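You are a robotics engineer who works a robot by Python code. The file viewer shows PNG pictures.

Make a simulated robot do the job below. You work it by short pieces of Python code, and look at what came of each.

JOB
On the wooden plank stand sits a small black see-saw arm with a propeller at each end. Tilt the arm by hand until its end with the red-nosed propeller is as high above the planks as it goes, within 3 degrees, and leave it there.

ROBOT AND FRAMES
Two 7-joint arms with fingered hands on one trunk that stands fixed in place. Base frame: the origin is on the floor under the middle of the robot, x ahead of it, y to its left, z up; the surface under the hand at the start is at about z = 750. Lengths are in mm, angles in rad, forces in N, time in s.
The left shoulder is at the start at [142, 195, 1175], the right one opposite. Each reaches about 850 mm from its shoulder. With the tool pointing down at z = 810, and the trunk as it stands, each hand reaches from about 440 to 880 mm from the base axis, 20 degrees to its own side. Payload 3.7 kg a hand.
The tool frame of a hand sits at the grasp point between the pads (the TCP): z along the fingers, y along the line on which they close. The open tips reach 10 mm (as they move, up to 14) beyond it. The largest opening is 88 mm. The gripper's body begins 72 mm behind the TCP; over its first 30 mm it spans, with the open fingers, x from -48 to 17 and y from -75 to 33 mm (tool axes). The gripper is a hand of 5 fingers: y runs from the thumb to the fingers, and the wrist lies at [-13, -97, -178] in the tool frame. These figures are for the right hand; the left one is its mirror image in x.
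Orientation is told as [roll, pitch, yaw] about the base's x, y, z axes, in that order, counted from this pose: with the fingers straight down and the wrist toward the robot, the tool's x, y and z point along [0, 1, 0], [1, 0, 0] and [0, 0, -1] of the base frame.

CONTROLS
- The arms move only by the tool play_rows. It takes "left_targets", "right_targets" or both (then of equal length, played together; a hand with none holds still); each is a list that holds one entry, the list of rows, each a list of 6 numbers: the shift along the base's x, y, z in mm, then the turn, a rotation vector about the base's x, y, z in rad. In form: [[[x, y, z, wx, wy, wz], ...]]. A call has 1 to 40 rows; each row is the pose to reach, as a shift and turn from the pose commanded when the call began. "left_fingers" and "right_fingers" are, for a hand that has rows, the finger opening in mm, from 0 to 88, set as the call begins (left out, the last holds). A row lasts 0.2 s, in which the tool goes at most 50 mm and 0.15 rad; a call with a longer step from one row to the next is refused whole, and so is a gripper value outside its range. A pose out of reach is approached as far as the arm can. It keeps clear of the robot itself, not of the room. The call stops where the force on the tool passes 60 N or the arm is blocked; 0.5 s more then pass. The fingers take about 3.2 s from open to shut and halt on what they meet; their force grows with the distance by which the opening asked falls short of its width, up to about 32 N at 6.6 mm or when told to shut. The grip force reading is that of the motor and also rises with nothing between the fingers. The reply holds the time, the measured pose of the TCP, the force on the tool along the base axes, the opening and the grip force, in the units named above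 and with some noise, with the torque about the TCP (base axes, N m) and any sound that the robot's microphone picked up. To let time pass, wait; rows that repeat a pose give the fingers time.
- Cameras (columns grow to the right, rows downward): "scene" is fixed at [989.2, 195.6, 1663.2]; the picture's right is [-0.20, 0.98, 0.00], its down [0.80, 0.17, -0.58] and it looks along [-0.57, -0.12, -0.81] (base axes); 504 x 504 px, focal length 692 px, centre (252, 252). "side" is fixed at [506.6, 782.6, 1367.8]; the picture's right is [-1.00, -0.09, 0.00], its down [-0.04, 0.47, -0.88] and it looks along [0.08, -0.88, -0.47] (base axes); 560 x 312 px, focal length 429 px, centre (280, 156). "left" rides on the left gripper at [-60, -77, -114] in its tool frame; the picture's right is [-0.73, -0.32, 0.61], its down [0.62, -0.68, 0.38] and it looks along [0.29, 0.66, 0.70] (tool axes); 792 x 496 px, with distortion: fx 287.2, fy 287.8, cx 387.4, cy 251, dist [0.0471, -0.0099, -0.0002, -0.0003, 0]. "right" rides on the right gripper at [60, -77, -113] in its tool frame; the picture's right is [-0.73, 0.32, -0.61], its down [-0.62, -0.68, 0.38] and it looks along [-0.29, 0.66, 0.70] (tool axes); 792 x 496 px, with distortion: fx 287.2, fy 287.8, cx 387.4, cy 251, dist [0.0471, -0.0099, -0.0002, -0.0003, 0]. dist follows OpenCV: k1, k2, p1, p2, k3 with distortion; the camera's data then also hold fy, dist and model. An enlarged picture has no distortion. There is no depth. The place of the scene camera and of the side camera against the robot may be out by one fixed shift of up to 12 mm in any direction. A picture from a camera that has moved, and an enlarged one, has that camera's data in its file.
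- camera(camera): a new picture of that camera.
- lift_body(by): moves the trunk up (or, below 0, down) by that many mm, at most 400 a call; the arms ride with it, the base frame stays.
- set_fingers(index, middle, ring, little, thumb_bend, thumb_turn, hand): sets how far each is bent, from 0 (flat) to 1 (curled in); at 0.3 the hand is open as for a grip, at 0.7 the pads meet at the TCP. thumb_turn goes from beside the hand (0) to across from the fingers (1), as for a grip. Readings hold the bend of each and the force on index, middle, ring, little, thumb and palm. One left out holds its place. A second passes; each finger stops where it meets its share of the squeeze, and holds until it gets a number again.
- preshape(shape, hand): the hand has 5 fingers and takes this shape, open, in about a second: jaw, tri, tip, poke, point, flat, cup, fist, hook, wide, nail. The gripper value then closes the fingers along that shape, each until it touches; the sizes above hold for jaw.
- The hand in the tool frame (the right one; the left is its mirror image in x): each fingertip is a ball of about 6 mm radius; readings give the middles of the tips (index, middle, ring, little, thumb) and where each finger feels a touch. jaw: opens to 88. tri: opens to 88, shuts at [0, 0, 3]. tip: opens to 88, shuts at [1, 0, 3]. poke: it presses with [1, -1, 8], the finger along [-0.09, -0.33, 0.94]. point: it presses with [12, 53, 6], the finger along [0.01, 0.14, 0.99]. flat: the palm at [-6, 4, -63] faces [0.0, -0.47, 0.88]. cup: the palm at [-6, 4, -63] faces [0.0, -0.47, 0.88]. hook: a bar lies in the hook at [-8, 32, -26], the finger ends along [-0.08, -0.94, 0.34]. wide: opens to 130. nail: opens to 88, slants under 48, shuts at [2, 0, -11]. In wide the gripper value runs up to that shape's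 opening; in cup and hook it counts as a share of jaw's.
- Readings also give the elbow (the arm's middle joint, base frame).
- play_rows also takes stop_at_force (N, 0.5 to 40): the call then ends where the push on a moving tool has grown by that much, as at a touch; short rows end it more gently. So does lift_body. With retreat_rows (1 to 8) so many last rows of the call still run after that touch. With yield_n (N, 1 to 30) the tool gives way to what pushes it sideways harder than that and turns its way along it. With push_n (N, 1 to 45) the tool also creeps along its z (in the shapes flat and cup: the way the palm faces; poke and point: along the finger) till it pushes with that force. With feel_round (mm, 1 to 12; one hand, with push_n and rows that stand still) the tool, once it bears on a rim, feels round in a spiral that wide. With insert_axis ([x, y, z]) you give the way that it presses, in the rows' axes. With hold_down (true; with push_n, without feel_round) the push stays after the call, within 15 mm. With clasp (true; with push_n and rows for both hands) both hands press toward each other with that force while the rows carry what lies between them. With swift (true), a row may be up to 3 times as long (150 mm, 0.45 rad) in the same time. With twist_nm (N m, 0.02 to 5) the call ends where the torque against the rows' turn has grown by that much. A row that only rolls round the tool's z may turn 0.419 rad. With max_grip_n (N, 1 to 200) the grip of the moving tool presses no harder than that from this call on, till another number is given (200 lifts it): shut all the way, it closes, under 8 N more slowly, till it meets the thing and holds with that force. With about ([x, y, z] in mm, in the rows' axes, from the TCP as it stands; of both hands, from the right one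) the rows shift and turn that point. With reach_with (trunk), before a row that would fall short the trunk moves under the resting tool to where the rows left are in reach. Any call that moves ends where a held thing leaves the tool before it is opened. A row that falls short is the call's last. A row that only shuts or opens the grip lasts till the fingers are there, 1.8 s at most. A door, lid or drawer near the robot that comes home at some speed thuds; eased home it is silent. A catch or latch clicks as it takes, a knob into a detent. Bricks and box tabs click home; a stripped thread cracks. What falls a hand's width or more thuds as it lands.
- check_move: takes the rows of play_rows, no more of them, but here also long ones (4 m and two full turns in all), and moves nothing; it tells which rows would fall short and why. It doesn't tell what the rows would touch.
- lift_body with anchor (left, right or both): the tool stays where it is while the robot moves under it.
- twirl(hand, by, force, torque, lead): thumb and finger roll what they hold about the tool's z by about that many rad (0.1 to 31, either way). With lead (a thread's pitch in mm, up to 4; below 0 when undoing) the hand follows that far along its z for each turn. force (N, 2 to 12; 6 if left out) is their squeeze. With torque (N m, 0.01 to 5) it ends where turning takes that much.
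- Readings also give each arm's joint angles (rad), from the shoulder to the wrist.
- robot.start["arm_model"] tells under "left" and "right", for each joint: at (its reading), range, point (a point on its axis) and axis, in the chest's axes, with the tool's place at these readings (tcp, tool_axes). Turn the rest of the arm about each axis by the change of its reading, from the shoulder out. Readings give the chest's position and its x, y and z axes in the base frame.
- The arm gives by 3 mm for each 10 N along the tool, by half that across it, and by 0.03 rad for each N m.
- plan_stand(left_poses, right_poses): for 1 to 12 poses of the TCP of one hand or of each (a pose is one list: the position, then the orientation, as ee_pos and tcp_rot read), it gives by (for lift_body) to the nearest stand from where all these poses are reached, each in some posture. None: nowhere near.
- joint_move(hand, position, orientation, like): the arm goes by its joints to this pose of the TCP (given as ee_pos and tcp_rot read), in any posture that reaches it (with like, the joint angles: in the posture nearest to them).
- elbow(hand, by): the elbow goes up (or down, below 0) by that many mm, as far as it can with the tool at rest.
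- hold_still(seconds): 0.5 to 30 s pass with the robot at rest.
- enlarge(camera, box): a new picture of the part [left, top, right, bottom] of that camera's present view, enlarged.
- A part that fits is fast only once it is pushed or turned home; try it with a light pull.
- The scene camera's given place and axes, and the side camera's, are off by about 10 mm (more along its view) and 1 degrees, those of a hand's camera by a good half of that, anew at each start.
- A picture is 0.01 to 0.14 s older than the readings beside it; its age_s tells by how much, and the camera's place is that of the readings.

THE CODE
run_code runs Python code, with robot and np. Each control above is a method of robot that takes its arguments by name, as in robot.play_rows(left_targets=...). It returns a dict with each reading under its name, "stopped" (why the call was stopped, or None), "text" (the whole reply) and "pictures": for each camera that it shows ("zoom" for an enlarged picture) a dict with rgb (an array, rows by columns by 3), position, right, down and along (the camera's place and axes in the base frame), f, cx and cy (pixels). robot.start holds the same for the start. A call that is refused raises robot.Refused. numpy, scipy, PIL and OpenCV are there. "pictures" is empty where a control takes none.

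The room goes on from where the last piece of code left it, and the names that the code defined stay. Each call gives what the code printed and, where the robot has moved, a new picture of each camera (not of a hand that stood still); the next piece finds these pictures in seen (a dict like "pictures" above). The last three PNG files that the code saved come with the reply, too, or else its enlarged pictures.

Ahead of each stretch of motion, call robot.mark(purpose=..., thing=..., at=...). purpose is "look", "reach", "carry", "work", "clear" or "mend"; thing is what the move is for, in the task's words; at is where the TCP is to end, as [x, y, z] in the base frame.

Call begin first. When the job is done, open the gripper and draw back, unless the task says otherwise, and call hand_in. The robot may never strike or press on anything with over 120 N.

Request:
begin()

```text
The code runs in /workdir/runs/start0.
time: 0.0
left_ee_pos: [500.0, 321.7, 1201.5]
left_tcp_rot: [0.001, 0.001, 0.0]
left_wrist_force: [-0.1, -0.6, 0.1]
left_wrist_torque: [-0.02, -0.03, 0.0]
left_finger_gap: 87.5
left_grasp_force: 0.1
left_shape: jaw
left_bend: [0.3, 0.3, 0.3, 0.3, 0.3, 0.97]
left_finger forces: [0.0, 0.0, 0.0, 0.0, 0.1, 0.0]
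left_fingertips: [[-5.5, 49.6, 2.3], [8.3, 50.4, 3.3], [23.3, 50.1, 0.0], [36.3, 48.2, -15.9], [-0.2, -50.2, 1.7]]
left_joint angles: [1.449, 1.121, -0.248, 2.145, 1.367, -2.011, 0.695]
left_elbow: [290.7, 488.2, 1137.8]
right_ee_pos: [478.7, -128.3, 1108.5]
right_tcp_rot: [0.0, 0.0, -0.001]
right_wrist_force: [0.0, 0.3, 0.5]
right_wrist_torque: [0.02, -0.03, -0.03]
right_finger_gap: 87.7
right_grasp_force: 0.1
right_shape: jaw
right_bend: [0.3, 0.3, 0.3, 0.3, 0.3, 0.97]
right_finger forces: [0.1, 0.0, 0.0, 0.0, 0.1, 0.0]
right_fingertips: [[4.9, 48.7, 1.7], [-8.5, 50.8, 2.9], [-23.1, 50.3, 0.4], [-35.7, 48.5, -15.9], [0.2, -49.1, 1.2]]
right_joint angles: [1.686, 0.784, -0.876, 2.466, 1.211, -2.011, 1.395]
right_elbow: [395.5, -412.3, 1141.0]
trunk travel left (down, up): [-196.0, 219.0]
chest position: [123.3, -0.1, 1182.2]
chest axes: [[0.9506, -0.0002, -0.3105], [0.0002, 1.0, 0.0], [0.3105, -0.0001, 0.9506]]
at 0 s; pictures: scene, right, left, side
```

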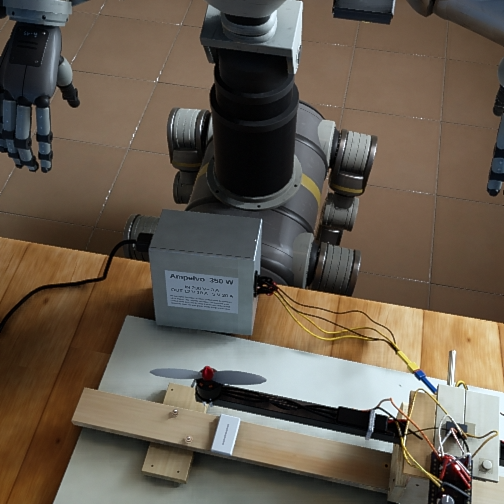

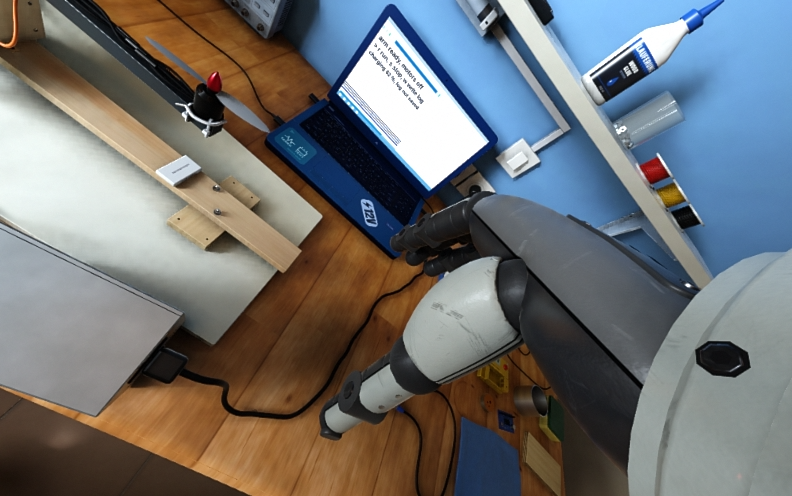

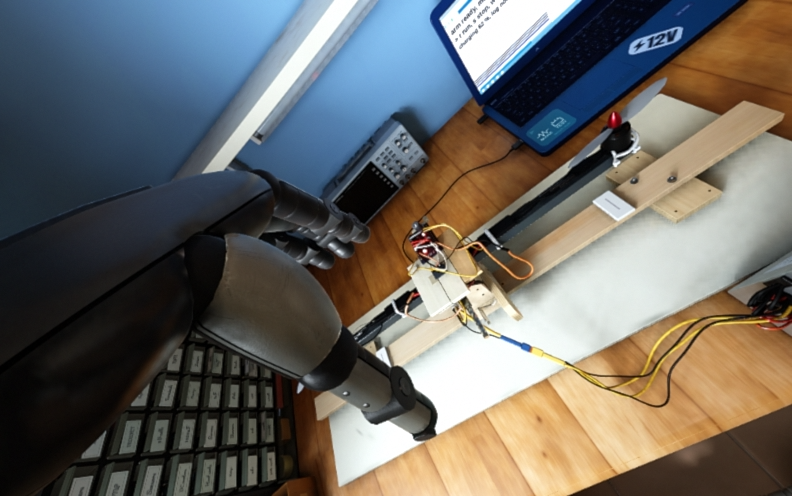

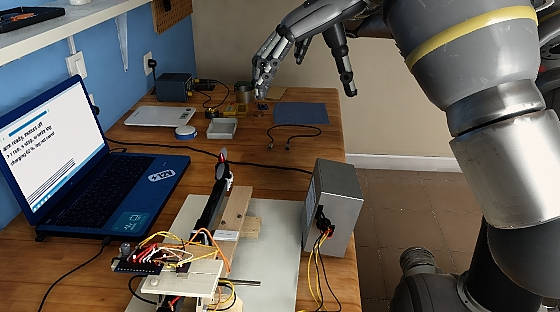

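```python
from PIL import Image
import numpy as np
def save(p,n): Image.fromarray(p['rgb']).save(n)
S=robot.start['pictures']
for k,p in S.items():
    print(k,{a:b for a,b in p.items() if a!='rgb'})
z1=robot.enlarge(camera='scene',box=[60,300,300,504])['pictures']['zoom']; save(z1,'z1.png')
z2=robot.enlarge(camera='scene',box=[300,300,504,504])['pictures']['zoom']; save(z2,'z2.png')
z3=robot.enlarge(camera='side',box=[100,140,300,312])['pictures']['zoom']; save(z3,'z3.png')
for p in (z1,z2,z3): print(p['rgb'].shape,{a:b for a,b in p.items() if a!='rgb'})
```

```text
scene {'position': array([ 989.2,  195.6, 1663.2]), 'right': array([-0.2037,  0.979 ,  0.    ]), 'down': array([ 0.795 ,  0.1654, -0.5836]), 'along': array([-0.5713, -0.1189, -0.8121]), 'f': 692.4, 'cx': 252.0, 'cy': 252.0, 'age_s': 0.03}
right {'position': array([ 400.9,  -67.1, 1223.8]), 'right': array([ 0.3229, -0.7261,  0.6071]), 'down': array([-0.6796, -0.6243, -0.3853]), 'along': array([ 0.6587, -0.288 , -0.695 ]), 'f': 287.2, 'cx': 387.4, 'cy': 251.0, 'fy': 287.8, 'dist': array([ 0.0471, -0.0099, -0.0002, -0.0003,  0.    ]), 'model': 'radial', 'age_s': 0.046}
left {'position': array([ 422.8,  261.6, 1314.8]), 'right': array([-0.3237, -0.7253, -0.6075]), 'down': array([-0.6803,  0.6247, -0.3833]), 'along': array([ 0.6576,  0.2893, -0.6957]), 'f': 287.2, 'cx': 387.4, 'cy': 251.0, 'fy': 287.8, 'dist': array([ 0.0471, -0.0099, -0.0002, -0.0003,  0.    ]), 'model': 'radial', 'age_s': 0.021}
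side {'position': array([ 506.6,  782.6, 1367.8]), 'right': array([-0.9961, -0.0881,  0.    ]), 'down': array([-0.0411,  0.4651, -0.8843]), 'along': array([ 0.0779, -0.8809, -0.4669]), 'f': 428.6, 'cx': 280.0, 'cy': 156.0, 'age_s': 0.021}
(504, 504, 3) {'position': array([ 989.2,  195.6, 1663.2]), 'right': array([-0.2037,  0.979 ,  0.    ]), 'down': array([ 0.795 ,  0.1654, -0.5836]), 'along': array([-0.5713, -0.1189, -0.8121]), 'f': 1454.0, 'cx': 403.2, 'cy': -25.2, 'age_s': 0.03}
(504, 504, 3) {'position': array([ 989.2,  195.6, 1663.2]), 'right': array([-0.2037,  0.979 ,  0.    ]), 'down': array([ 0.795 ,  0.1654, -0.5836]), 'along': array([-0.5713, -0.1189, -0.8121]), 'f': 1710.5, 'cx': -118.6, 'cy': -118.6, 'age_s': 0.03}
(312, 560, 3) {'position': array([ 506.6,  782.6, 1367.8]), 'right': array([-0.9961, -0.0881,  0.    ]), 'down': array([-0.0411,  0.4651, -0.8843]), 'along': array([ 0.0779, -0.8809, -0.4669]), 'f': 777.5, 'cx': 425.1, 'cy': 29.0, 'age_s': 0.021}
at 0 s; pictures: z1.png, z2.png, z3.png
```

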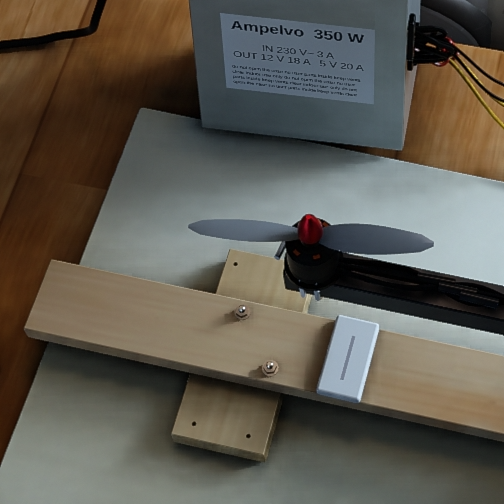

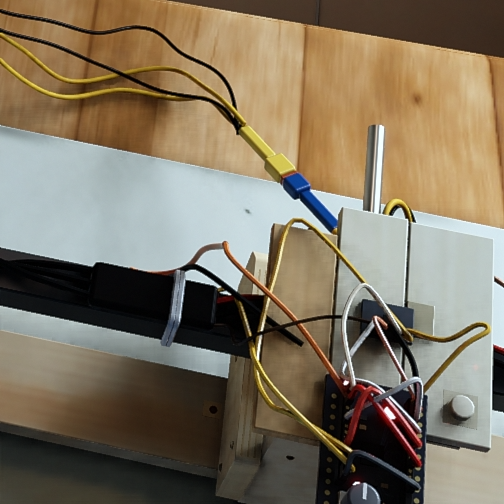

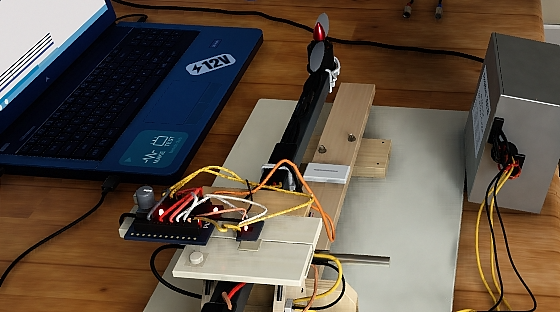

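```python
z4=robot.enlarge(camera='left',box=[290,200,550,440])['pictures']['zoom']; save(z4,'z4.png')
z5=robot.enlarge(camera='left',box=[480,60,790,280])['pictures']['zoom']; save(z5,'z5.png')
z6=robot.enlarge(camera='right',box=[0,0,330,290])['pictures']['zoom']; save(z6,'z6.png')
for p in (z4,z5,z6): print(p['rgb'].shape,{a:b for a,b in p.items() if a!='rgb'})
```

```text
(498, 792, 3) {'position': array([ 422.8,  261.6, 1314.8]), 'right': array([-0.3237, -0.7253, -0.6075]), 'down': array([-0.6803,  0.6247, -0.3833]), 'along': array([ 0.6576,  0.2893, -0.6957]), 'f': 606.1, 'cx': 328.8, 'cy': 107.0, 'age_s': 0.021}
(498, 792, 3) {'position': array([ 422.8,  261.6, 1314.8]), 'right': array([-0.3237, -0.7253, -0.6075]), 'down': array([-0.6803,  0.6247, -0.3833]), 'along': array([ 0.6576,  0.2893, -0.6957]), 'f': 664.7, 'cx': -108.0, 'cy': 431.5, 'age_s': 0.021}
(498, 792, 3) {'position': array([ 400.9,  -67.1, 1223.8]), 'right': array([ 0.3229, -0.7261,  0.6071]), 'down': array([-0.6796, -0.6243, -0.3853]), 'along': array([ 0.6587, -0.288 , -0.695 ]), 'f': 507.6, 'cx': 687.1, 'cy': 429.5, 'age_s': 0.046}
at 0 s; pictures: z4.png, z5.png, z6.png
```

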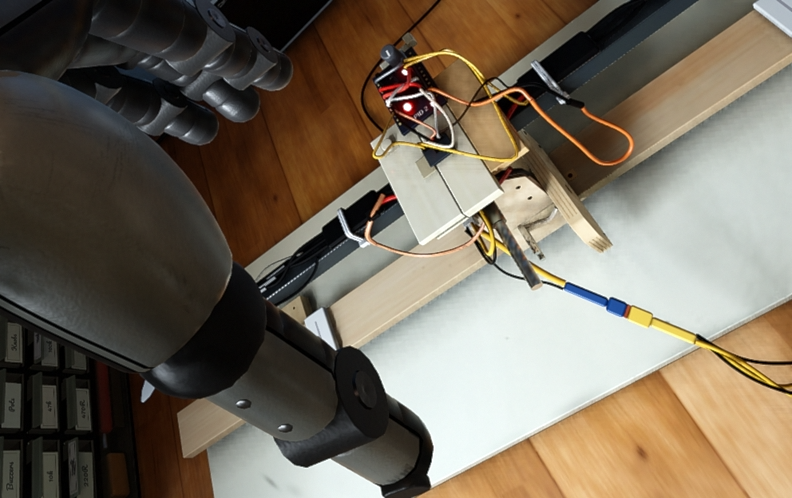

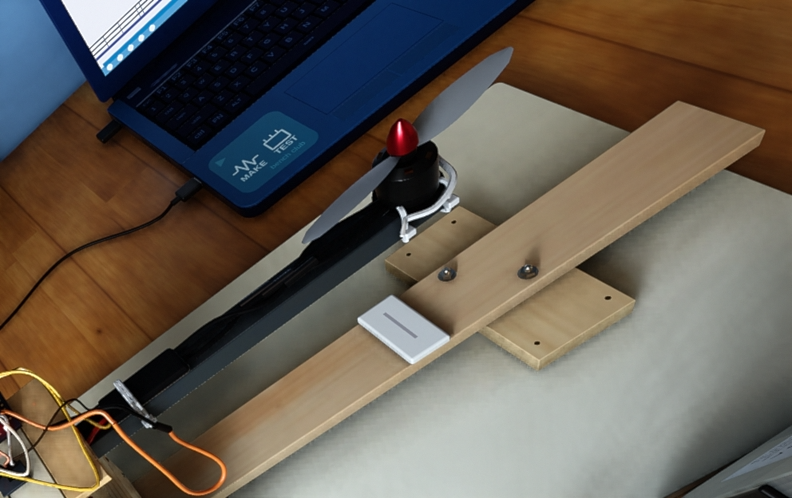

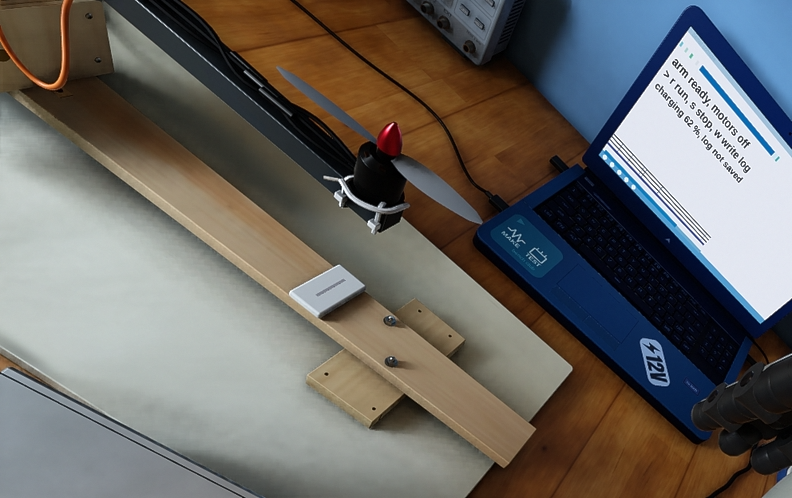

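```python
import cv2
def ray(p,u,v):
    if 'dist' in p and p['dist'] is not None:
        K=np.array([[p['f'],0,p['cx']],[0,p['fy'],p['cy']],[0,0,1]])
        x,y=cv2.undistortPoints(np.array([[[u,v]]],float),K,np.array(p['dist']))[0,0]
    else:
        x,y=(u-p['cx'])/p['f'],(v-p['cy'])/p['f']
    d=p['right']*x+p['down']*y+p['along']
    return np.array(p['position']),d/np.linalg.norm(d)
def tri(*obs):
    A=np.zeros((3,3));b=np.zeros(3);R=[]
    for p,u,v in obs:
        o,d=ray(p,u,v);M=np.eye(3)-np.outer(d,d);A+=M;b+=M@o;R.append((o,M))
    X=np.linalg.solve(A,b)
    return X.round(1),[round(float(np.linalg.norm(M@(X-o))),1) for o,M in R]
def proj(p,X):
    d=np.array(X,float)-p['position'];x,y,z=d@p['right'],d@p['down'],d@p['along'];x/=z;y/=z
    if 'dist' in p:
        k1,k2,p1,p2,k3=p['dist'];r=x*x+y*y;s=1+k1*r+k2*r*r+k3*r**3
        x,y=x*s+2*p1*x*y+p2*(r+2*x*x),y*s+p1*(r+2*y*y)+2*p2*x*y
        return np.array([p['f']*x+p['cx'],p['fy']*y+p['cy']])
    return np.array([p['f']*x+p['cx'],p['f']*y+p['cy']])
def onz(p,u,v,z):
    o,d=ray(p,u,v);return (o+d*(z-o[2])/d[2]).round(1)
print('nose',tri((z1,310,229),(z3,319,33),(z5,401,137),(z6,389,138)))
print('nut near',tri((z1,241,312),(z3,351,138),(z5,528,271),(z6,391,361)))
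print('nut far',tri((z1,270,368),(z3,323,149),(z5,447,273),(z6,390,321)))
print('plank corner near',tri((z1,51,261),(z3,375,85),(z5,765,130),(z6,506,463)))
print('plank corner far',tri((z1,25,327),(z3,340,83),(z5,679,101),(z6,535,428)))
print('white pad',tri((z1,348,358),(z3,327,171),(z5,401,326),(z6,330,288)))
print('shaft end',tri((z2,376,126),(z3,389,261),(z4,536,286)))
print('tie',tri((z2,177,290),(z4,550,80),(z5,130,398)))
print('board corner',tri((z1,141,109),(S['right'],214,345)))
print('board corner far',tri((z3,259,99),(z5,497,83),(z6,574,368)))
```

```text
nose (array([670.8,  79.5, 976.3]), [3.3, 12.6, 5.9, 10.8])
nut near (array([652.4,  22. , 800.5]), [4.8, 15.1, 7.1, 12.5])
nut far (array([683.3,  47.9, 800.3]), [5.4, 14.3, 6.1, 12.3])
plank corner near (array([ 641.9, -106.7,  796.9]), [5.4, 15.1, 7.5, 14.2])
plank corner far (array([ 689.4, -107.5,  797. ]), [3.7, 15.8, 8.1, 13.2])
white pad (array([669.2,  93.9, 805.2]), [5.4, 13.7, 6.3, 11.3])
shaft end (array([564.7, 347.3, 930.5]), [2.7, 9.5, 10.5])
tie (array([668.3, 261.9, 930.7]), [2.8, 2.6, 2.0])
board corner (array([502.6, -94.7, 752. ]), [4.6, 4.6])
board corner far (array([ 803.3, -100.7,  769.4]), [15.7, 5.5, 11.6])
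at 0 s; pictures: none, as the robot has not moved
```

```python
z7=robot.enlarge(camera='left',box=[400,210,545,345])['pictures']['zoom']; save(z7,'z7.png')
z8=robot.enlarge(camera='left',box=[280,280,440,430])['pictures']['zoom']; save(z8,'z8.png')
z9=robot.enlarge(camera='side',box=[110,220,270,312])['pictures']['zoom']; save(z9,'z9.png')
```

```text
at 0 s; pictures: z7.png, z8.png, z9.png
```

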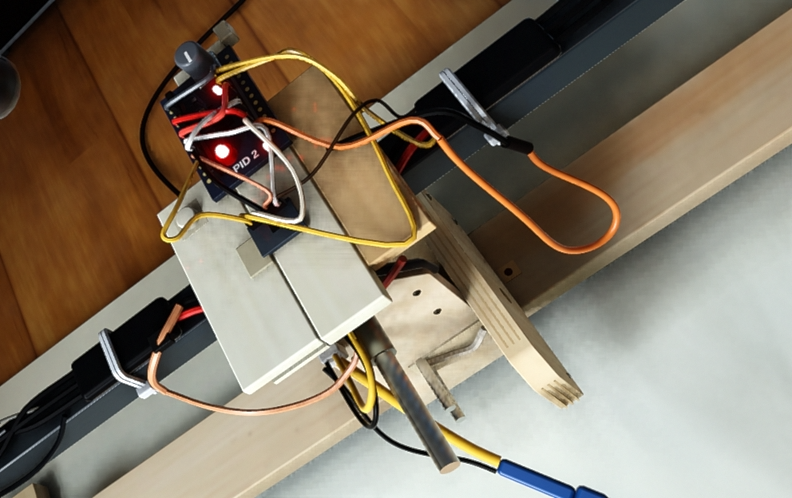

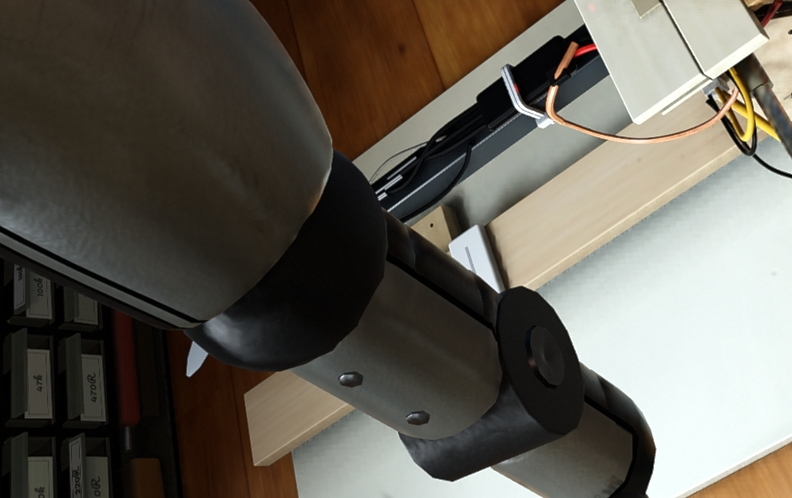

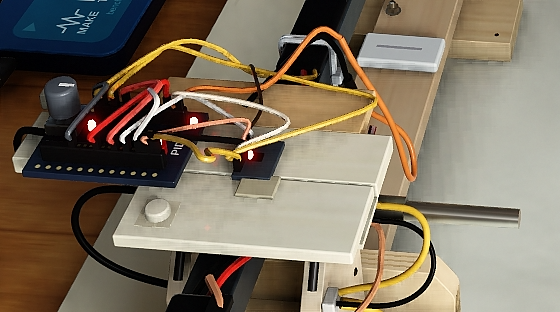

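```python
a1=robot.enlarge(camera='right',box=[130,30,280,145])['pictures']['zoom']; save(a1,'a1.png')
a2=robot.enlarge(camera='left',box=[555,70,680,180])['pictures']['zoom']; save(a2,'a2.png')
a3=robot.enlarge(camera='scene',box=[140,330,280,470])['pictures']['zoom']; save(a3,'a3.png')
```

```text
at 0 s; pictures: a1.png, a2.png, a3.png
```

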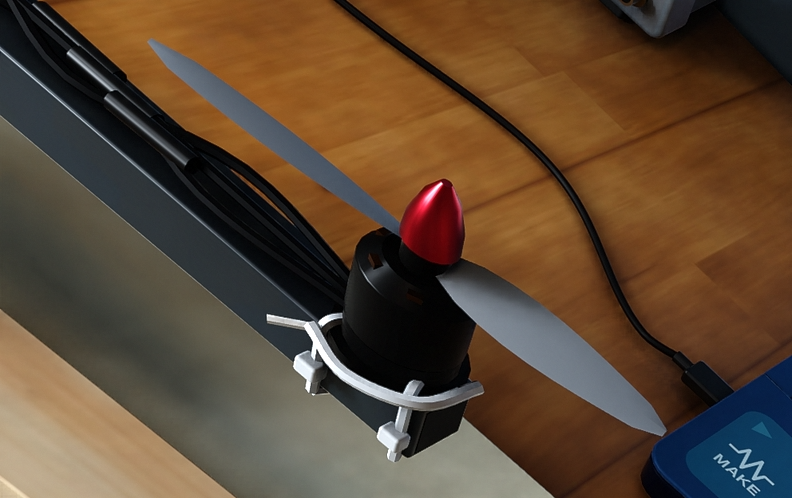

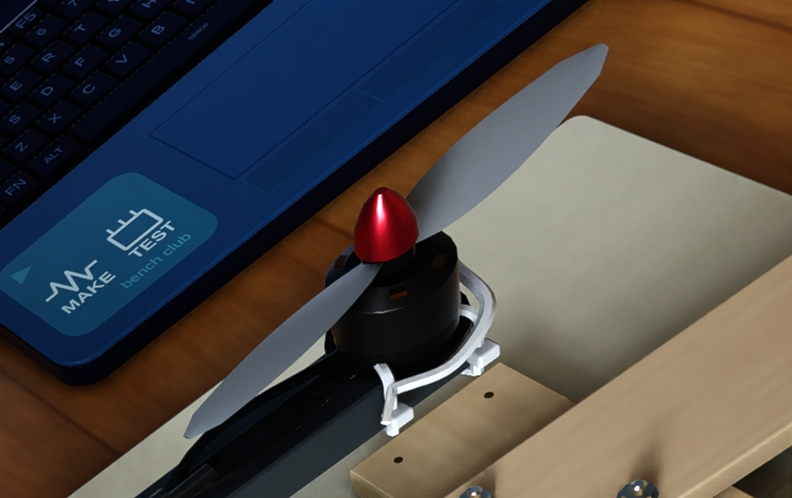

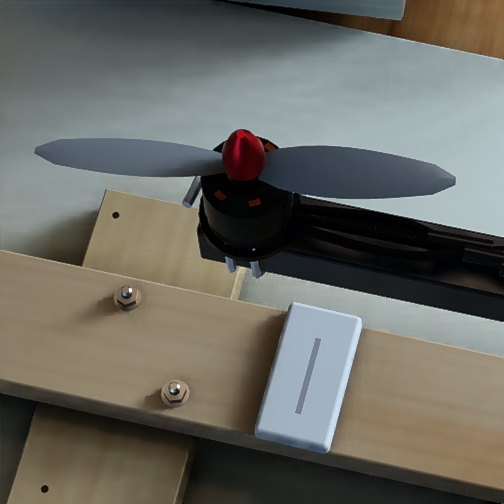

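```python
a4=robot.enlarge(camera='side',box=[170,140,280,245])['pictures']['zoom']; save(a4,'a4.png')
a5=robot.enlarge(camera='right',box=[0,0,160,110])['pictures']['zoom']; save(a5,'a5.png')
a6=robot.enlarge(camera='left',box=[180,300,460,496])['pictures']['zoom']; save(a6,'a6.png')
print(robot.start['arm_model'])
```

```text
{'left': {'at': [1.44793, 1.12033, -0.24853, 2.14518, 1.36712, -2.0101, 0.69447], 'range': [[-1.15192, 2.96706], [-0.40143, 2.56563], [-2.56563, 2.56563], [0.03491, 2.51327], [-2.86234, 2.86234], [-2.00713, 2.00713], [-3.00197, 3.00197]], 'point': [[20.0, 125.0, 0.0], [20.0, 195.0, 0.0], [63.1, 284.9, -5.3], [174.0, 491.4, 10.3], [195.2, 455.4, 104.2], [205.6, 334.4, 274.2], [250.7, 334.4, 242.7]], 'axis': [[0.0, -1.0, 0.0], [0.1226, 0.0, 0.9925], [-0.4321, -0.9002, 0.0534], [0.8358, -0.422, -0.3512], [-0.0495, 0.579, -0.8138], [-0.3664, -0.7685, -0.5245], [-0.8199, 0.0001, 0.5726]], 'slides': [False, False, False, False, False, False, False], 'tcp': [352.9, 321.8, 135.2], 'tool_axes': [[0.0, 1.0, -0.0002], [0.9507, 0.0001, 0.3102], [0.3102, -0.0002, -0.9507]]}, 'right': {'at': [1.68529, 0.784, -0.87633, 2.46615, 1.21143, -2.0101, 1.39487], 'range': [[-1.15192, 2.96706], [-0.40143, 2.56563], [-2.56563, 2.56563], [0.03491, 2.51327], [-2.86234, 2.86234], [-2.00713, 2.00713], [-3.00197, 3.00197]], 'point': [[20.0, -125.0, 0.0], [20.0, -195.0, 0.0], [90.2, -265.5, 8.1], [268.1, -413.7, 47.9], [266.9, -326.6, 102.4], [213.0, -140.4, 180.3], [258.1, -140.4, 148.8]], 'axis': [[0.0, -1.0, 0.0], [0.1143, 0.0, -0.9935], [0.7035, -0.7061, 0.0809], [-0.5367, -0.4532, 0.7118], [-0.2577, 0.8913, 0.3731], [0.5634, -0.1751, 0.8074], [0.82, -0.0004, -0.5723]], 'slides': [False, False, False, False, False, False, False], 'tcp': [360.3, -127.9, 41.4], 'tool_axes':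 [[0.0003, 1.0, -0.0003], [0.9506, -0.0002, 0.3104], [0.3104, -0.0004, -0.9506]]}}
at 0 s; pictures: a4.png, a5.png, a6.png
```

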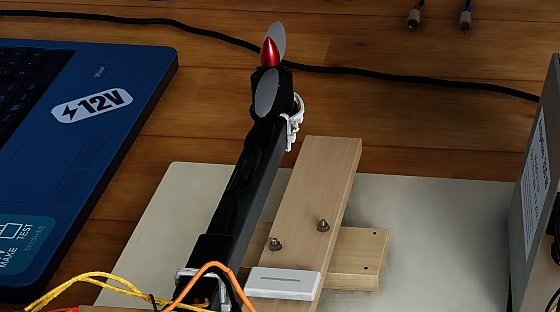

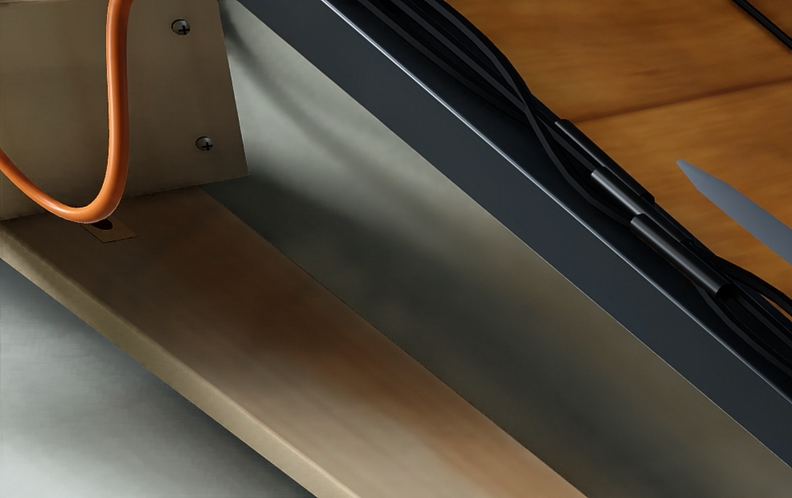

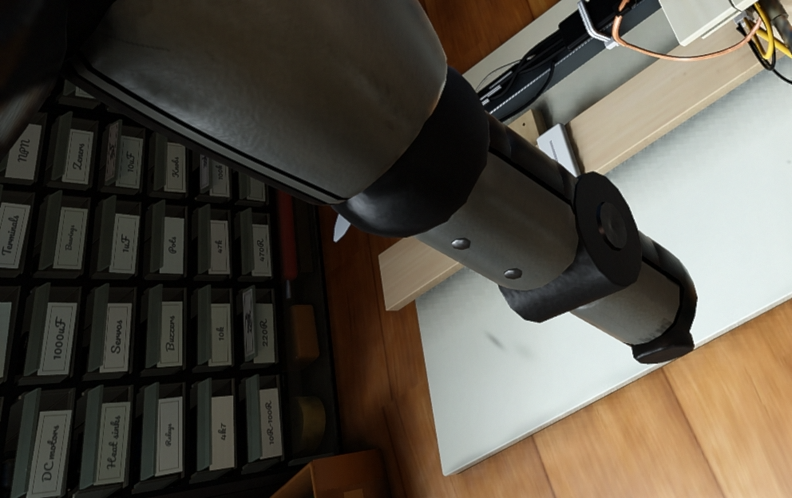

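```python
from scipy.spatial.transform import Rotation as Rot
R0=np.array([[0,1,0],[1,0,0],[0,0,-1.]]).T
def Rtool(rpy): return Rot.from_euler('xyz',rpy).as_matrix()@R0
def tips(r,h): return np.array(r[h+'_ee_pos'])+np.array(r[h+'_fingertips'])@Rtool(r[h+'_tcp_rot']).T
def draw(p,pts,n,r=3):
    im=p['rgb'].copy()
    for X in pts:
        u,v=proj(p,X)
        if abs(u)<5000 and abs(v)<5000: cv2.circle(im,(int(round(u)),int(round(v))),r,(0,255,0),1)
    Image.fromarray(im).save(n)
TR=tips(robot.start,'right');TL=tips(robot.start,'left')
print(TR,TL)
b1=robot.enlarge(camera='scene',box=[0,75,110,185])['pictures']['zoom']; draw(b1,TR,'b1.png')
b2=robot.enlarge(camera='side',box=[240,40,370,112])['pictures']['zoom']; draw(b2,TR,'b2.png')
b3=robot.enlarge(camera='scene',box=[404,110,504,210])['pictures']['zoom']; draw(b3,TL,'b3.png')
for b,T in((b1,TR),(b2,TR),(b3,TL)): print([proj(b,x).round(0) for x in T])
```

```text
[[ 527.40487565 -123.44870244 1106.8       ]
 [ 529.4914746  -136.85079574 1105.6       ]
 [ 528.97687485 -151.45028844 1108.1       ]
 [ 527.16427576 -164.04848214 1124.4       ]
 [ 429.60022455 -128.05090011 1107.3       ]] [[ 549.5976697   316.20230275 1199.14490231]
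 [ 550.3966831   330.00329585 1198.1579033 ]
 [ 550.09999825  344.99998835 1201.47319999]
 [ 548.21591219  357.98408185 1217.38808408]
 [ 449.7983249   321.5017001  1199.85000169]]
[array([236., 410.]), array([181., 412.]), array([121., 394.]), array([ 55., 332.]), array([360., 129.])]
[array([291., 117.]), array([287., 112.]), array([289.,  99.]), array([295.,  61.]), array([488., 118.])]
[array([414., 382.]), array([493., 401.]), array([587., 401.]), array([694., 343.]), array([449.,  -1.])]
at 0 s; pictures: b1.png, b2.png, b3.png
```

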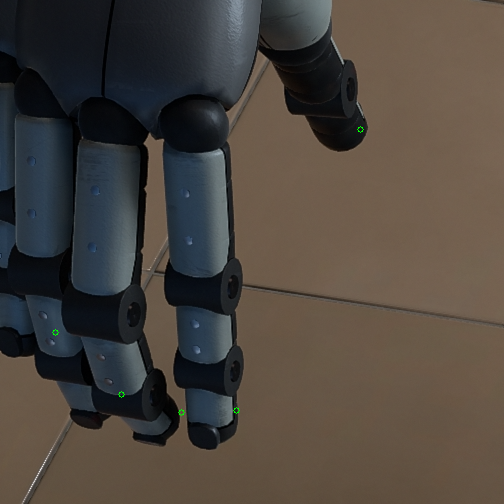

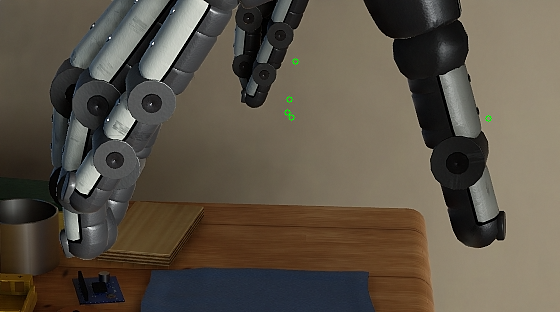

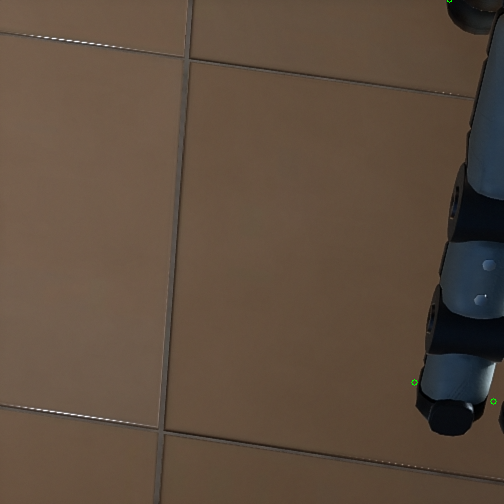

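```python
b4=robot.enlarge(camera='right',box=[290,200,480,460])['pictures']['zoom']; draw(b4,TR,'b4.png')
b5=robot.enlarge(camera='left',box=[290,200,480,460])['pictures']['zoom']; draw(b5,TL,'b5.png')
for b,T in((b4,TR),(b5,TL)): print([proj(b,x).round(0) for x in T])
```

```text
[array([434.,  81.]), array([462., 104.]), array([497., 129.]), array([559., 140.]), array([318., 402.])]
[array([368.,  75.]), array([340., 101.]), array([302., 126.]), array([239., 138.]), array([487., 407.])]
at 0 s; pictures: b4.png, b5.png
```

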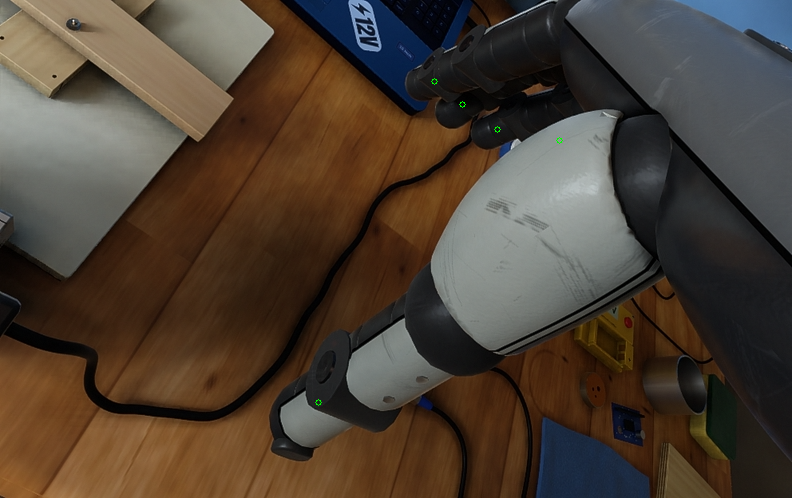

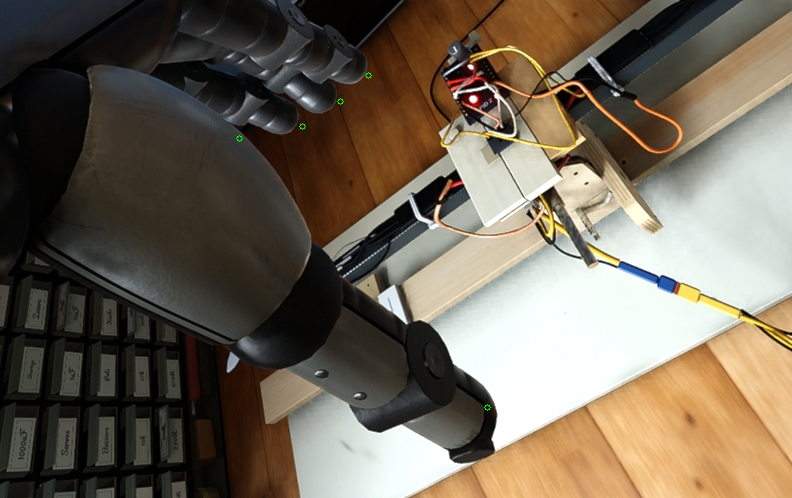

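```python
from scipy.optimize import least_squares
cams=['scene','side','left','right']
for p in (z1,z2,a3,b1,b3,S['scene']): p['cam']='scene'
for p in (z3,z9,a4,b2,S['side']): p['cam']='side'
for p in (z4,z5,z7,z8,a2,a6,b5,S['left']): p['cam']='left'
for p in (z6,a1,a5,b4,S['right']): p['cam']='right'
def corr(p,c=None):
    c=CAL[p['cam']] if c is None else c
    R=np.array([p['right'],p['down'],p['along']]).T
    q=dict(p);q['position']=p['position']+R@c[:3];R2=R@Rot.from_rotvec(c[3:]).as_matrix()
    q['right'],q['down'],q['along']=R2.T
    return q
known=[(b1,TR[0],212,425),(b1,TR[1],155,422),(b1,TR[4],341,127),(b3,TL[0],451,402),(b3,TL[4],478,4),
 (b2,TR[0],255,96),(b2,TL[4],475,223),
 (b4,TR[0],423,84),(b4,TR[1],452,110),(b4,TR[2],488,133),(b4,TR[4],299,422),
 (b5,TL[0],350,66),(b5,TL[1],319,95),(b5,TL[2],282,117),(b5,TL[4],467,420)]
F={
'nosetip':[(a1,445,181),(a2,383,190),(a3,243,135),(a4,269,37)],
'ptip_out':[(a1,665,433),(a2,605,45),(a3,35,151),(a4,278,22)],
'ptip_in':[(a1,150,41),(a2,187,436),(a3,455,181),(a4,260,117)],
'nutN':[(a3,128,293),(a4,323,221),(z5,529,269),(z6,391,360)],
'nutF':[(a3,175,390),(a4,275,240),(z5,447,271),(z6,390,320)],
'hole1':[(a3,116,215),(a4,375,233),(z5,608,298),(z6,374,409)],
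'hole2':[(a4,366,268),(z5,537,343),(z6,326,374)],
'hole3':[(a3,45,489),(a2,489,395),(z6,450,336)],
'hole4':[(z1,248,436),(a2,398,460),(z6,420,311)],
'plankN':[(z1,51,261),(a4,361,138),(z5,765,130),(z6,506,463)],
'plankF':[(z1,25,327),(a4,306,136),(z5,679,101),(z6,535,428)],
'slotN':[(a3,318,338),(a4,302,282),(z5,416,337),(z6,316,295)],
'slotF':[(a3,298,413),(a4,261,279),(z5,385,313),(z6,345,280)],
'shaft':[(z2,376,126),(z9,519,217),(z7,450,467)],
'button':[(z2,462,405),(z9,157,207),(z7,181,215)],
'knob':[(z2,363,494),(z9,60,84),(z7,187,55)],
'platC1':[(z2,493,239),(z9,352,254),(z7,246,393)],
'platC2':[(z2,490,446),(z9,113,235),(z7,158,213)],
'platC3':[(z2,341,208),(z9,393,136),(z7,391,299)],
'screw':[(z2,212,410),(z7,508,271),(a5,102,224)],
}
names=list(F)
X0=np.array([tri(*F[n])[0] for n in names])
sig={'scene':(12,0.0175),'side':(12,0.0175),'left':(5,0.012),'right':(5,0.012)}
def sg(p): return max(1.0,0.5*p['f']/{'scene':692,'side':429,'left':287,'right':287}[p['cam']])
def res(x):
    C={c:x[6*i:6*i+6] for i,c in enumerate(cams)};X=x[24:].reshape(-1,3);r=[]
    for c in cams: r+=list(C[c][:3]/sig[c][0])+list(C[c][3:]/sig[c][1])
    for p,P,u,v in known:
        d=np.linalg.norm(P-p['position']);r+=list((proj(corr(p,C[p['cam']]),P)-[u,v])/(1.5*p['f']/d))
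    for n,P in zip(names,X):
        for p,u,v in F[n]: r+=list((proj(corr(p,C[p['cam']]),P)-[u,v])/sg(p))
    return np.array(r)
sol=least_squares(res,np.r_[np.zeros(24),X0.ravel()],x_scale='jac',loss='soft_l1')
CAL={c:sol.x[6*i:6*i+6] for i,c in enumerate(cams)}
np.set_printoptions(suppress=True,precision=3)
print(CAL, np.sqrt(np.mean(sol.fun**2)), np.abs(sol.fun).max())
PT=dict(zip(names,sol.x[24:].reshape(-1,3)))
def ctri(*obs): return tri(*[(corr(p),u,v) for p,u,v in obs])
for n in names: print(n,ctri(*F[n]))
```

```text
{'scene': array([-1.757, -3.589, 18.136,  0.001,  0.003, -0.001]), 'side': array([17.065,  6.172, -4.932, -0.006,  0.001,  0.   ]), 'left': array([ 4.95 ,  1.973,  8.212, -0.001, -0.001, -0.003]), 'right': array([ 2.491, -1.161,  1.627,  0.003,  0.006, -0.005])} 0.5527008333918797 2.79520409259095
nosetip (array([663.3,  79.9, 986. ]), [0.2, 0.1, 0.5, 0.5])
ptip_out (array([671.6,  16.7, 964.5]), [0.3, 0.2, 0.1, 0.4])
ptip_in (array([656. , 142.7, 964.8]), [0.3, 0.1, 0.5, 0.5])
nutN (array([645.5,  23.5, 801.1]), [0.7, 1.2, 0.4, 0.8])
nutF (array([676.7,  49. , 800.5]), [0.7, 1.2, 0.4, 1.3])
hole1 (array([609.6,   7.2, 781.7]), [0.2, 0.1, 0.2, 0.3])
hole2 (array([610.3,  50.3, 781.9]), [0.0, 0.1, 0.0])
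hole3 (array([714.7,  10.8, 781.1]), [0.1, 0.1, 0.1])
hole4 (array([715.3,  44.7, 781.3]), [0.3, 0.4, 0.3])
plankN (array([ 636. , -104.4,  794.8]), [1.2, 0.6, 0.4, 1.9])
plankF (array([ 682.4, -104.9,  795.2]), [0.7, 0.5, 0.4, 0.7])
slotN (array([649.3,  95.2, 802.8]), [0.4, 1.2, 0.7, 0.5])
slotF (array([677.6,  93.9, 802.2]), [0.4, 0.4, 0.2, 0.5])
shaft (array([554.8, 346.4, 922.2]), [0.5, 0.5, 0.2])
button (array([693.7, 380.9, 949.7]), [0.7, 0.9, 1.1])
knob (array([745.9, 337.5, 970.3]), [0.5, 0.7, 0.7])
platC1 (array([612.7, 394.1, 944.3]), [0.5, 0.4, 0.3])
platC2 (array([707. , 392.6, 945. ]), [0.2, 0.2, 0.4])
platC3 (array([610.5, 327.4, 943.1]), [0.9, 0.8, 0.9])
screw (array([660.2, 298.3, 796.3]), [0.2, 0.2, 0.0])
at 0 s; pictures: none, as the robot has not moved
```

```python
def onx(p,u,v,x):
    o,d=ray(corr(p),u,v);return (o+d*(x-o[0])/d[0]).round(1)
def conz(p,u,v,z): return onz(corr(p),u,v,z)
# beam edges in right camera (near-top and near-bottom)
for x in (652,654):
    print('top near',onx(a5,325,2,x),onx(a5,790,405,x),onx(a1,300,310,x))
    print('bot near',onx(a5,240,3,x),onx(a5,790,468,x),onx(a1,290,360,x),onx(a1,413,457,x))
print('end far bottom',conz(a1,460,430,912),conz(a1,413,457,912))
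print('scene far bottom',conz(a3,200,257,912),conz(a3,500,320,912),conz(z2,230,355,912))
print('left near bottom',conz(z5,380,255,912),conz(z5,160,412,912),conz(z8,530,132,912),conz(z8,410,215,912))
print('left tie',conz(z8,507,68,942),conz(z8,545,122,922))
print('left esc',conz(z8,478,97,942),conz(z8,555,37,942))
print('right esc',conz(z2,95,265,942),conz(z2,215,290,942))
print('left prop tip',conz(z8,189,375,965))
print('left pad',conz(z8,478,225,802),conz(z8,450,245,802))
print('left plank end',conz(z8,245,398,795),conz(z8,254,464,795))
print('orange loop',ctri((z7,600,246),(a5,85,215),(z9,412,178)))
print('psu top corners',ctri((S['scene'],261,221),(S['side'],364,200)),ctri((S['scene'],159,210),(S['side'],353,165),(S['right'],97,416)),ctri((S['scene'],149,262),(S['side'],317,158),(S['right'],183,313)))
print('laptop top corners',ctri((S['side'],80,74),(S['right'],497,140)), 'front',ctri((z5,247,212),(z6,475,238),(a4,30,290)))
print('drawers',conz(a6,340,450,750),conz(a6,320,210,750))
```

```text
top near [652.  215.4 934.4] [652.  110.3 931.5] [652.   98.3 931.3]
bot near [652.  235.4 916.1] [652.  108.1 913.3] [652.   98.4 913.4] [652.   63.1 914.9]
top near [654.  217.7 932.1] [654.  111.8 929.1] [654.   99.6 929. ]
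bot near [654.  237.9 913.6] [654.  109.6 910.8] [654.   99.8 910.9] [654.   64.2 912.4]
end far bottom [672.4  64.3 912. ] [654.4  64.4 912. ]
scene far bottom [672.9  64.8 912. ] [674.2 161.4 912. ] [676.7 289.2 912. ]
left near bottom [653.2 107.  912. ] [657.  252.8 912. ] [658.5 457.9 912. ] [661.8 541.4 912. ]
left tie [676.4 441.1 942. ] [652.  443.4 922. ]
left esc [673.5 461.7 942. ] [673.5 411.5 942. ]
right esc [660.2 223.5 942. ] [661.  276.3 942. ]
left prop tip [632.6 660.3 965. ]
left pad [692.6 572.  802. ] [692.8 596.7 802. ]
left plank end [693.9 805.2 795. ] [650.4 806.3 795. ]
orange loop (array([623.1, 255.9, 851. ]), [3.5, 3.8, 1.8])
psu top corners (array([387.5,  83.9, 895.9]), [1.0, 1.0]) (array([399.1, -57.1, 895.9]), [2.6, 0.9, 2.1]) (array([484.3, -48.4, 906.4]), [8.6, 7.6, 2.4])
laptop top corners (array([1129.9, -293.9, 1008.1]), [2.1, 2.1]) front (array([856.7,  75.6, 762.4]), [1.8, 1.8, 1.6])
drawers [585.6 939.5 750. ] [806.3 931.4 750. ]
at 0 s; pictures: none, as the robot has not moved
```

```python
cur=np.array(robot.start['left_ee_pos'])
rows=[list(np.array(P)-cur)+[0,0,0] for P in ([670,492,1000],[670,492,940],[670,484,868])]
print(robot.check_move(left_targets=[rows])['text'])
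```

```text
every row is in reach
left fingertips at the last pose, as now bent (base frame): [[720.0, 479.0, 865.0], [721.0, 493.0, 864.0], [721.0, 507.0, 867.0], [719.0, 520.0, 883.0], [621.0, 484.0, 866.0]]
at 0 s; pictures: scene, side
```

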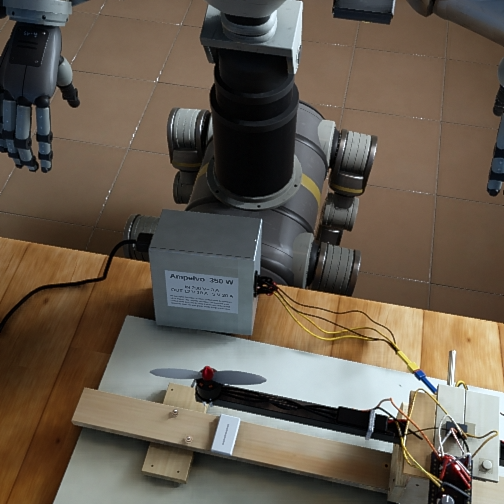

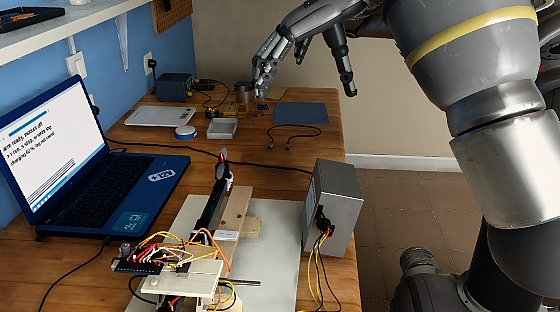

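```python
def ease(n): return (1-np.cos(np.pi*np.arange(1,n+1)/n))/2
goal=np.array([670.,492,1010])
robot.mark(purpose='reach',thing='see-saw arm, the half opposite the red-nosed propeller',at=goal.tolist())
r=robot.preshape(shape='poke',hand='left')
d=goal-cur
r=robot.play_rows(left_targets=[[list(d*s)+[0,0,0] for s in ease(12)]])
cmd=goal.copy()
print(r['text']); r1=r
```

```text
time: 4.4
left_ee_pos: [669.4, 492.4, 1009.0]
left_tcp_rot: [0.001, 0.003, -0.002]
left_wrist_force: [0.2, -1.0, 0.0]
left_wrist_torque: [-0.04, 0.03, -0.02]
left_finger_gap: 0.2
left_grasp_force: 0.0
left_shape: poke
left_bend: [0.71, 0.93, 0.95, 0.96, 1.0, 1.0]
left_finger forces: [0.0, 0.0, 0.0, 0.0, 0.1, 0.1]
left_fingertips: [[-1.3, 0.1, 3.1], [6.4, -3.1, -38.9], [21.4, -5.7, -45.5], [30.7, -7.5, -52.2], [-5.0, -2.0, -34.6]]
left_joint angles: [1.157, 1.096, -0.436, 1.386, 1.138, -1.297, 0.026]
left_elbow: [279.6, 483.9, 1088.2]
right_ee_pos: [478.8, -128.3, 1108.5]
right_tcp_rot: [0.0, 0.0, -0.001]
right_wrist_force: [0.2, 1.2, 0.5]
right_wrist_torque: [0.02, 0.0, 0.0]
right_finger_gap: 87.7
right_grasp_force: 0.0
right_shape: jaw
right_bend: [0.3, 0.3, 0.3, 0.3, 0.3, 0.97]
right_finger forces: [0.1, 0.0, 0.1, 0.0, 0.1, 0.0]
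right_fingertips: [[4.9, 48.7, 1.7], [-8.5, 50.8, 2.9], [-23.1, 50.3, 0.4], [-35.7, 48.5, -15.9], [0.2, -49.1, 1.2]]
right_joint angles: [1.684, 0.785, -0.876, 2.466, 1.211, -2.009, 1.395]
right_elbow: [395.5, -412.3, 1141.0]
left joints allow a turn about the tool's z of: [1.222, -2.443]
trunk travel left (down, up): [-196.0, 219.0]
chest position: [123.3, -0.1, 1182.4]
chest axes: [[0.9507, 0.0, -0.31], [0.0, 1.0, 0.0], [0.31, 0.0, 0.9507]]
at 4 s; pictures: scene, left, side
```

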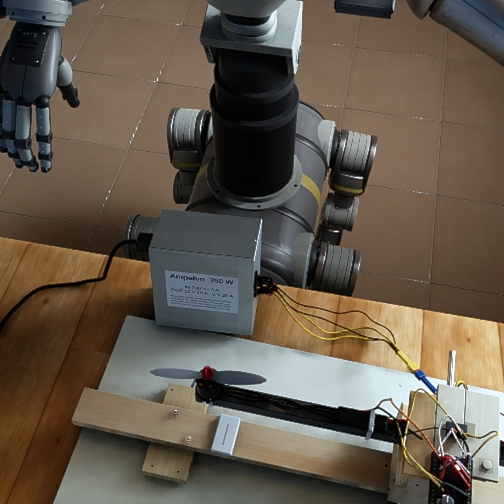

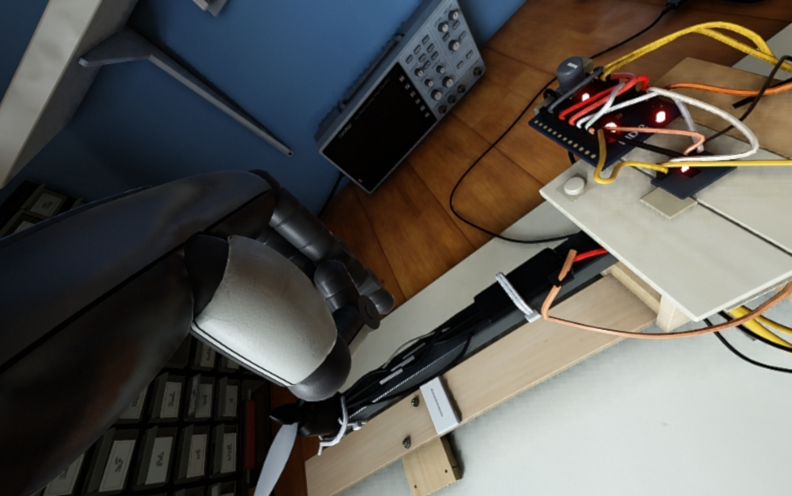

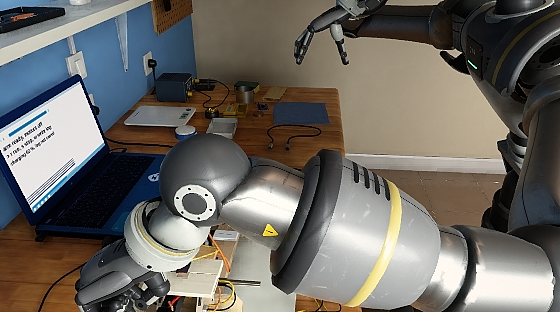

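```python
L1=seen['left'];L1['cam']='left'
c1=robot.enlarge(camera='left',box=[340,230,620,440])['pictures']['zoom'];c1['cam']='left'; save(c1,'c1.png')
c2=robot.enlarge(camera='left',box=[245,340,480,496])['pictures']['zoom'];c2['cam']='left'; save(c2,'c2.png')
piv=np.array([667.5,345,922.]);yaw=-0.016
Rb=Rot.from_rotvec([0,0,yaw]).as_matrix()
def B(w,s,h,th=0): return piv+Rb@Rot.from_rotvec([-th,0,0]).apply([w,s,h])
pts=[B(w,s,h) for s in range(60,281,20) for w,h in((-10,10),(-10,-10),(10,10))]
draw(corr(c1),pts+[tips(r1,'left')[0]],'c1d.png')
for n in('button','knob','platC1','platC2'): print(n,proj(corr(L1),PT[n]))
```

```text
button [575.835 185.296]
knob [573.307  64.218]
platC1 [701.743 324.3  ]
platC2 [541.462 191.211]
at 4 s; pictures: c1.png, c2.png, c1d.png
```

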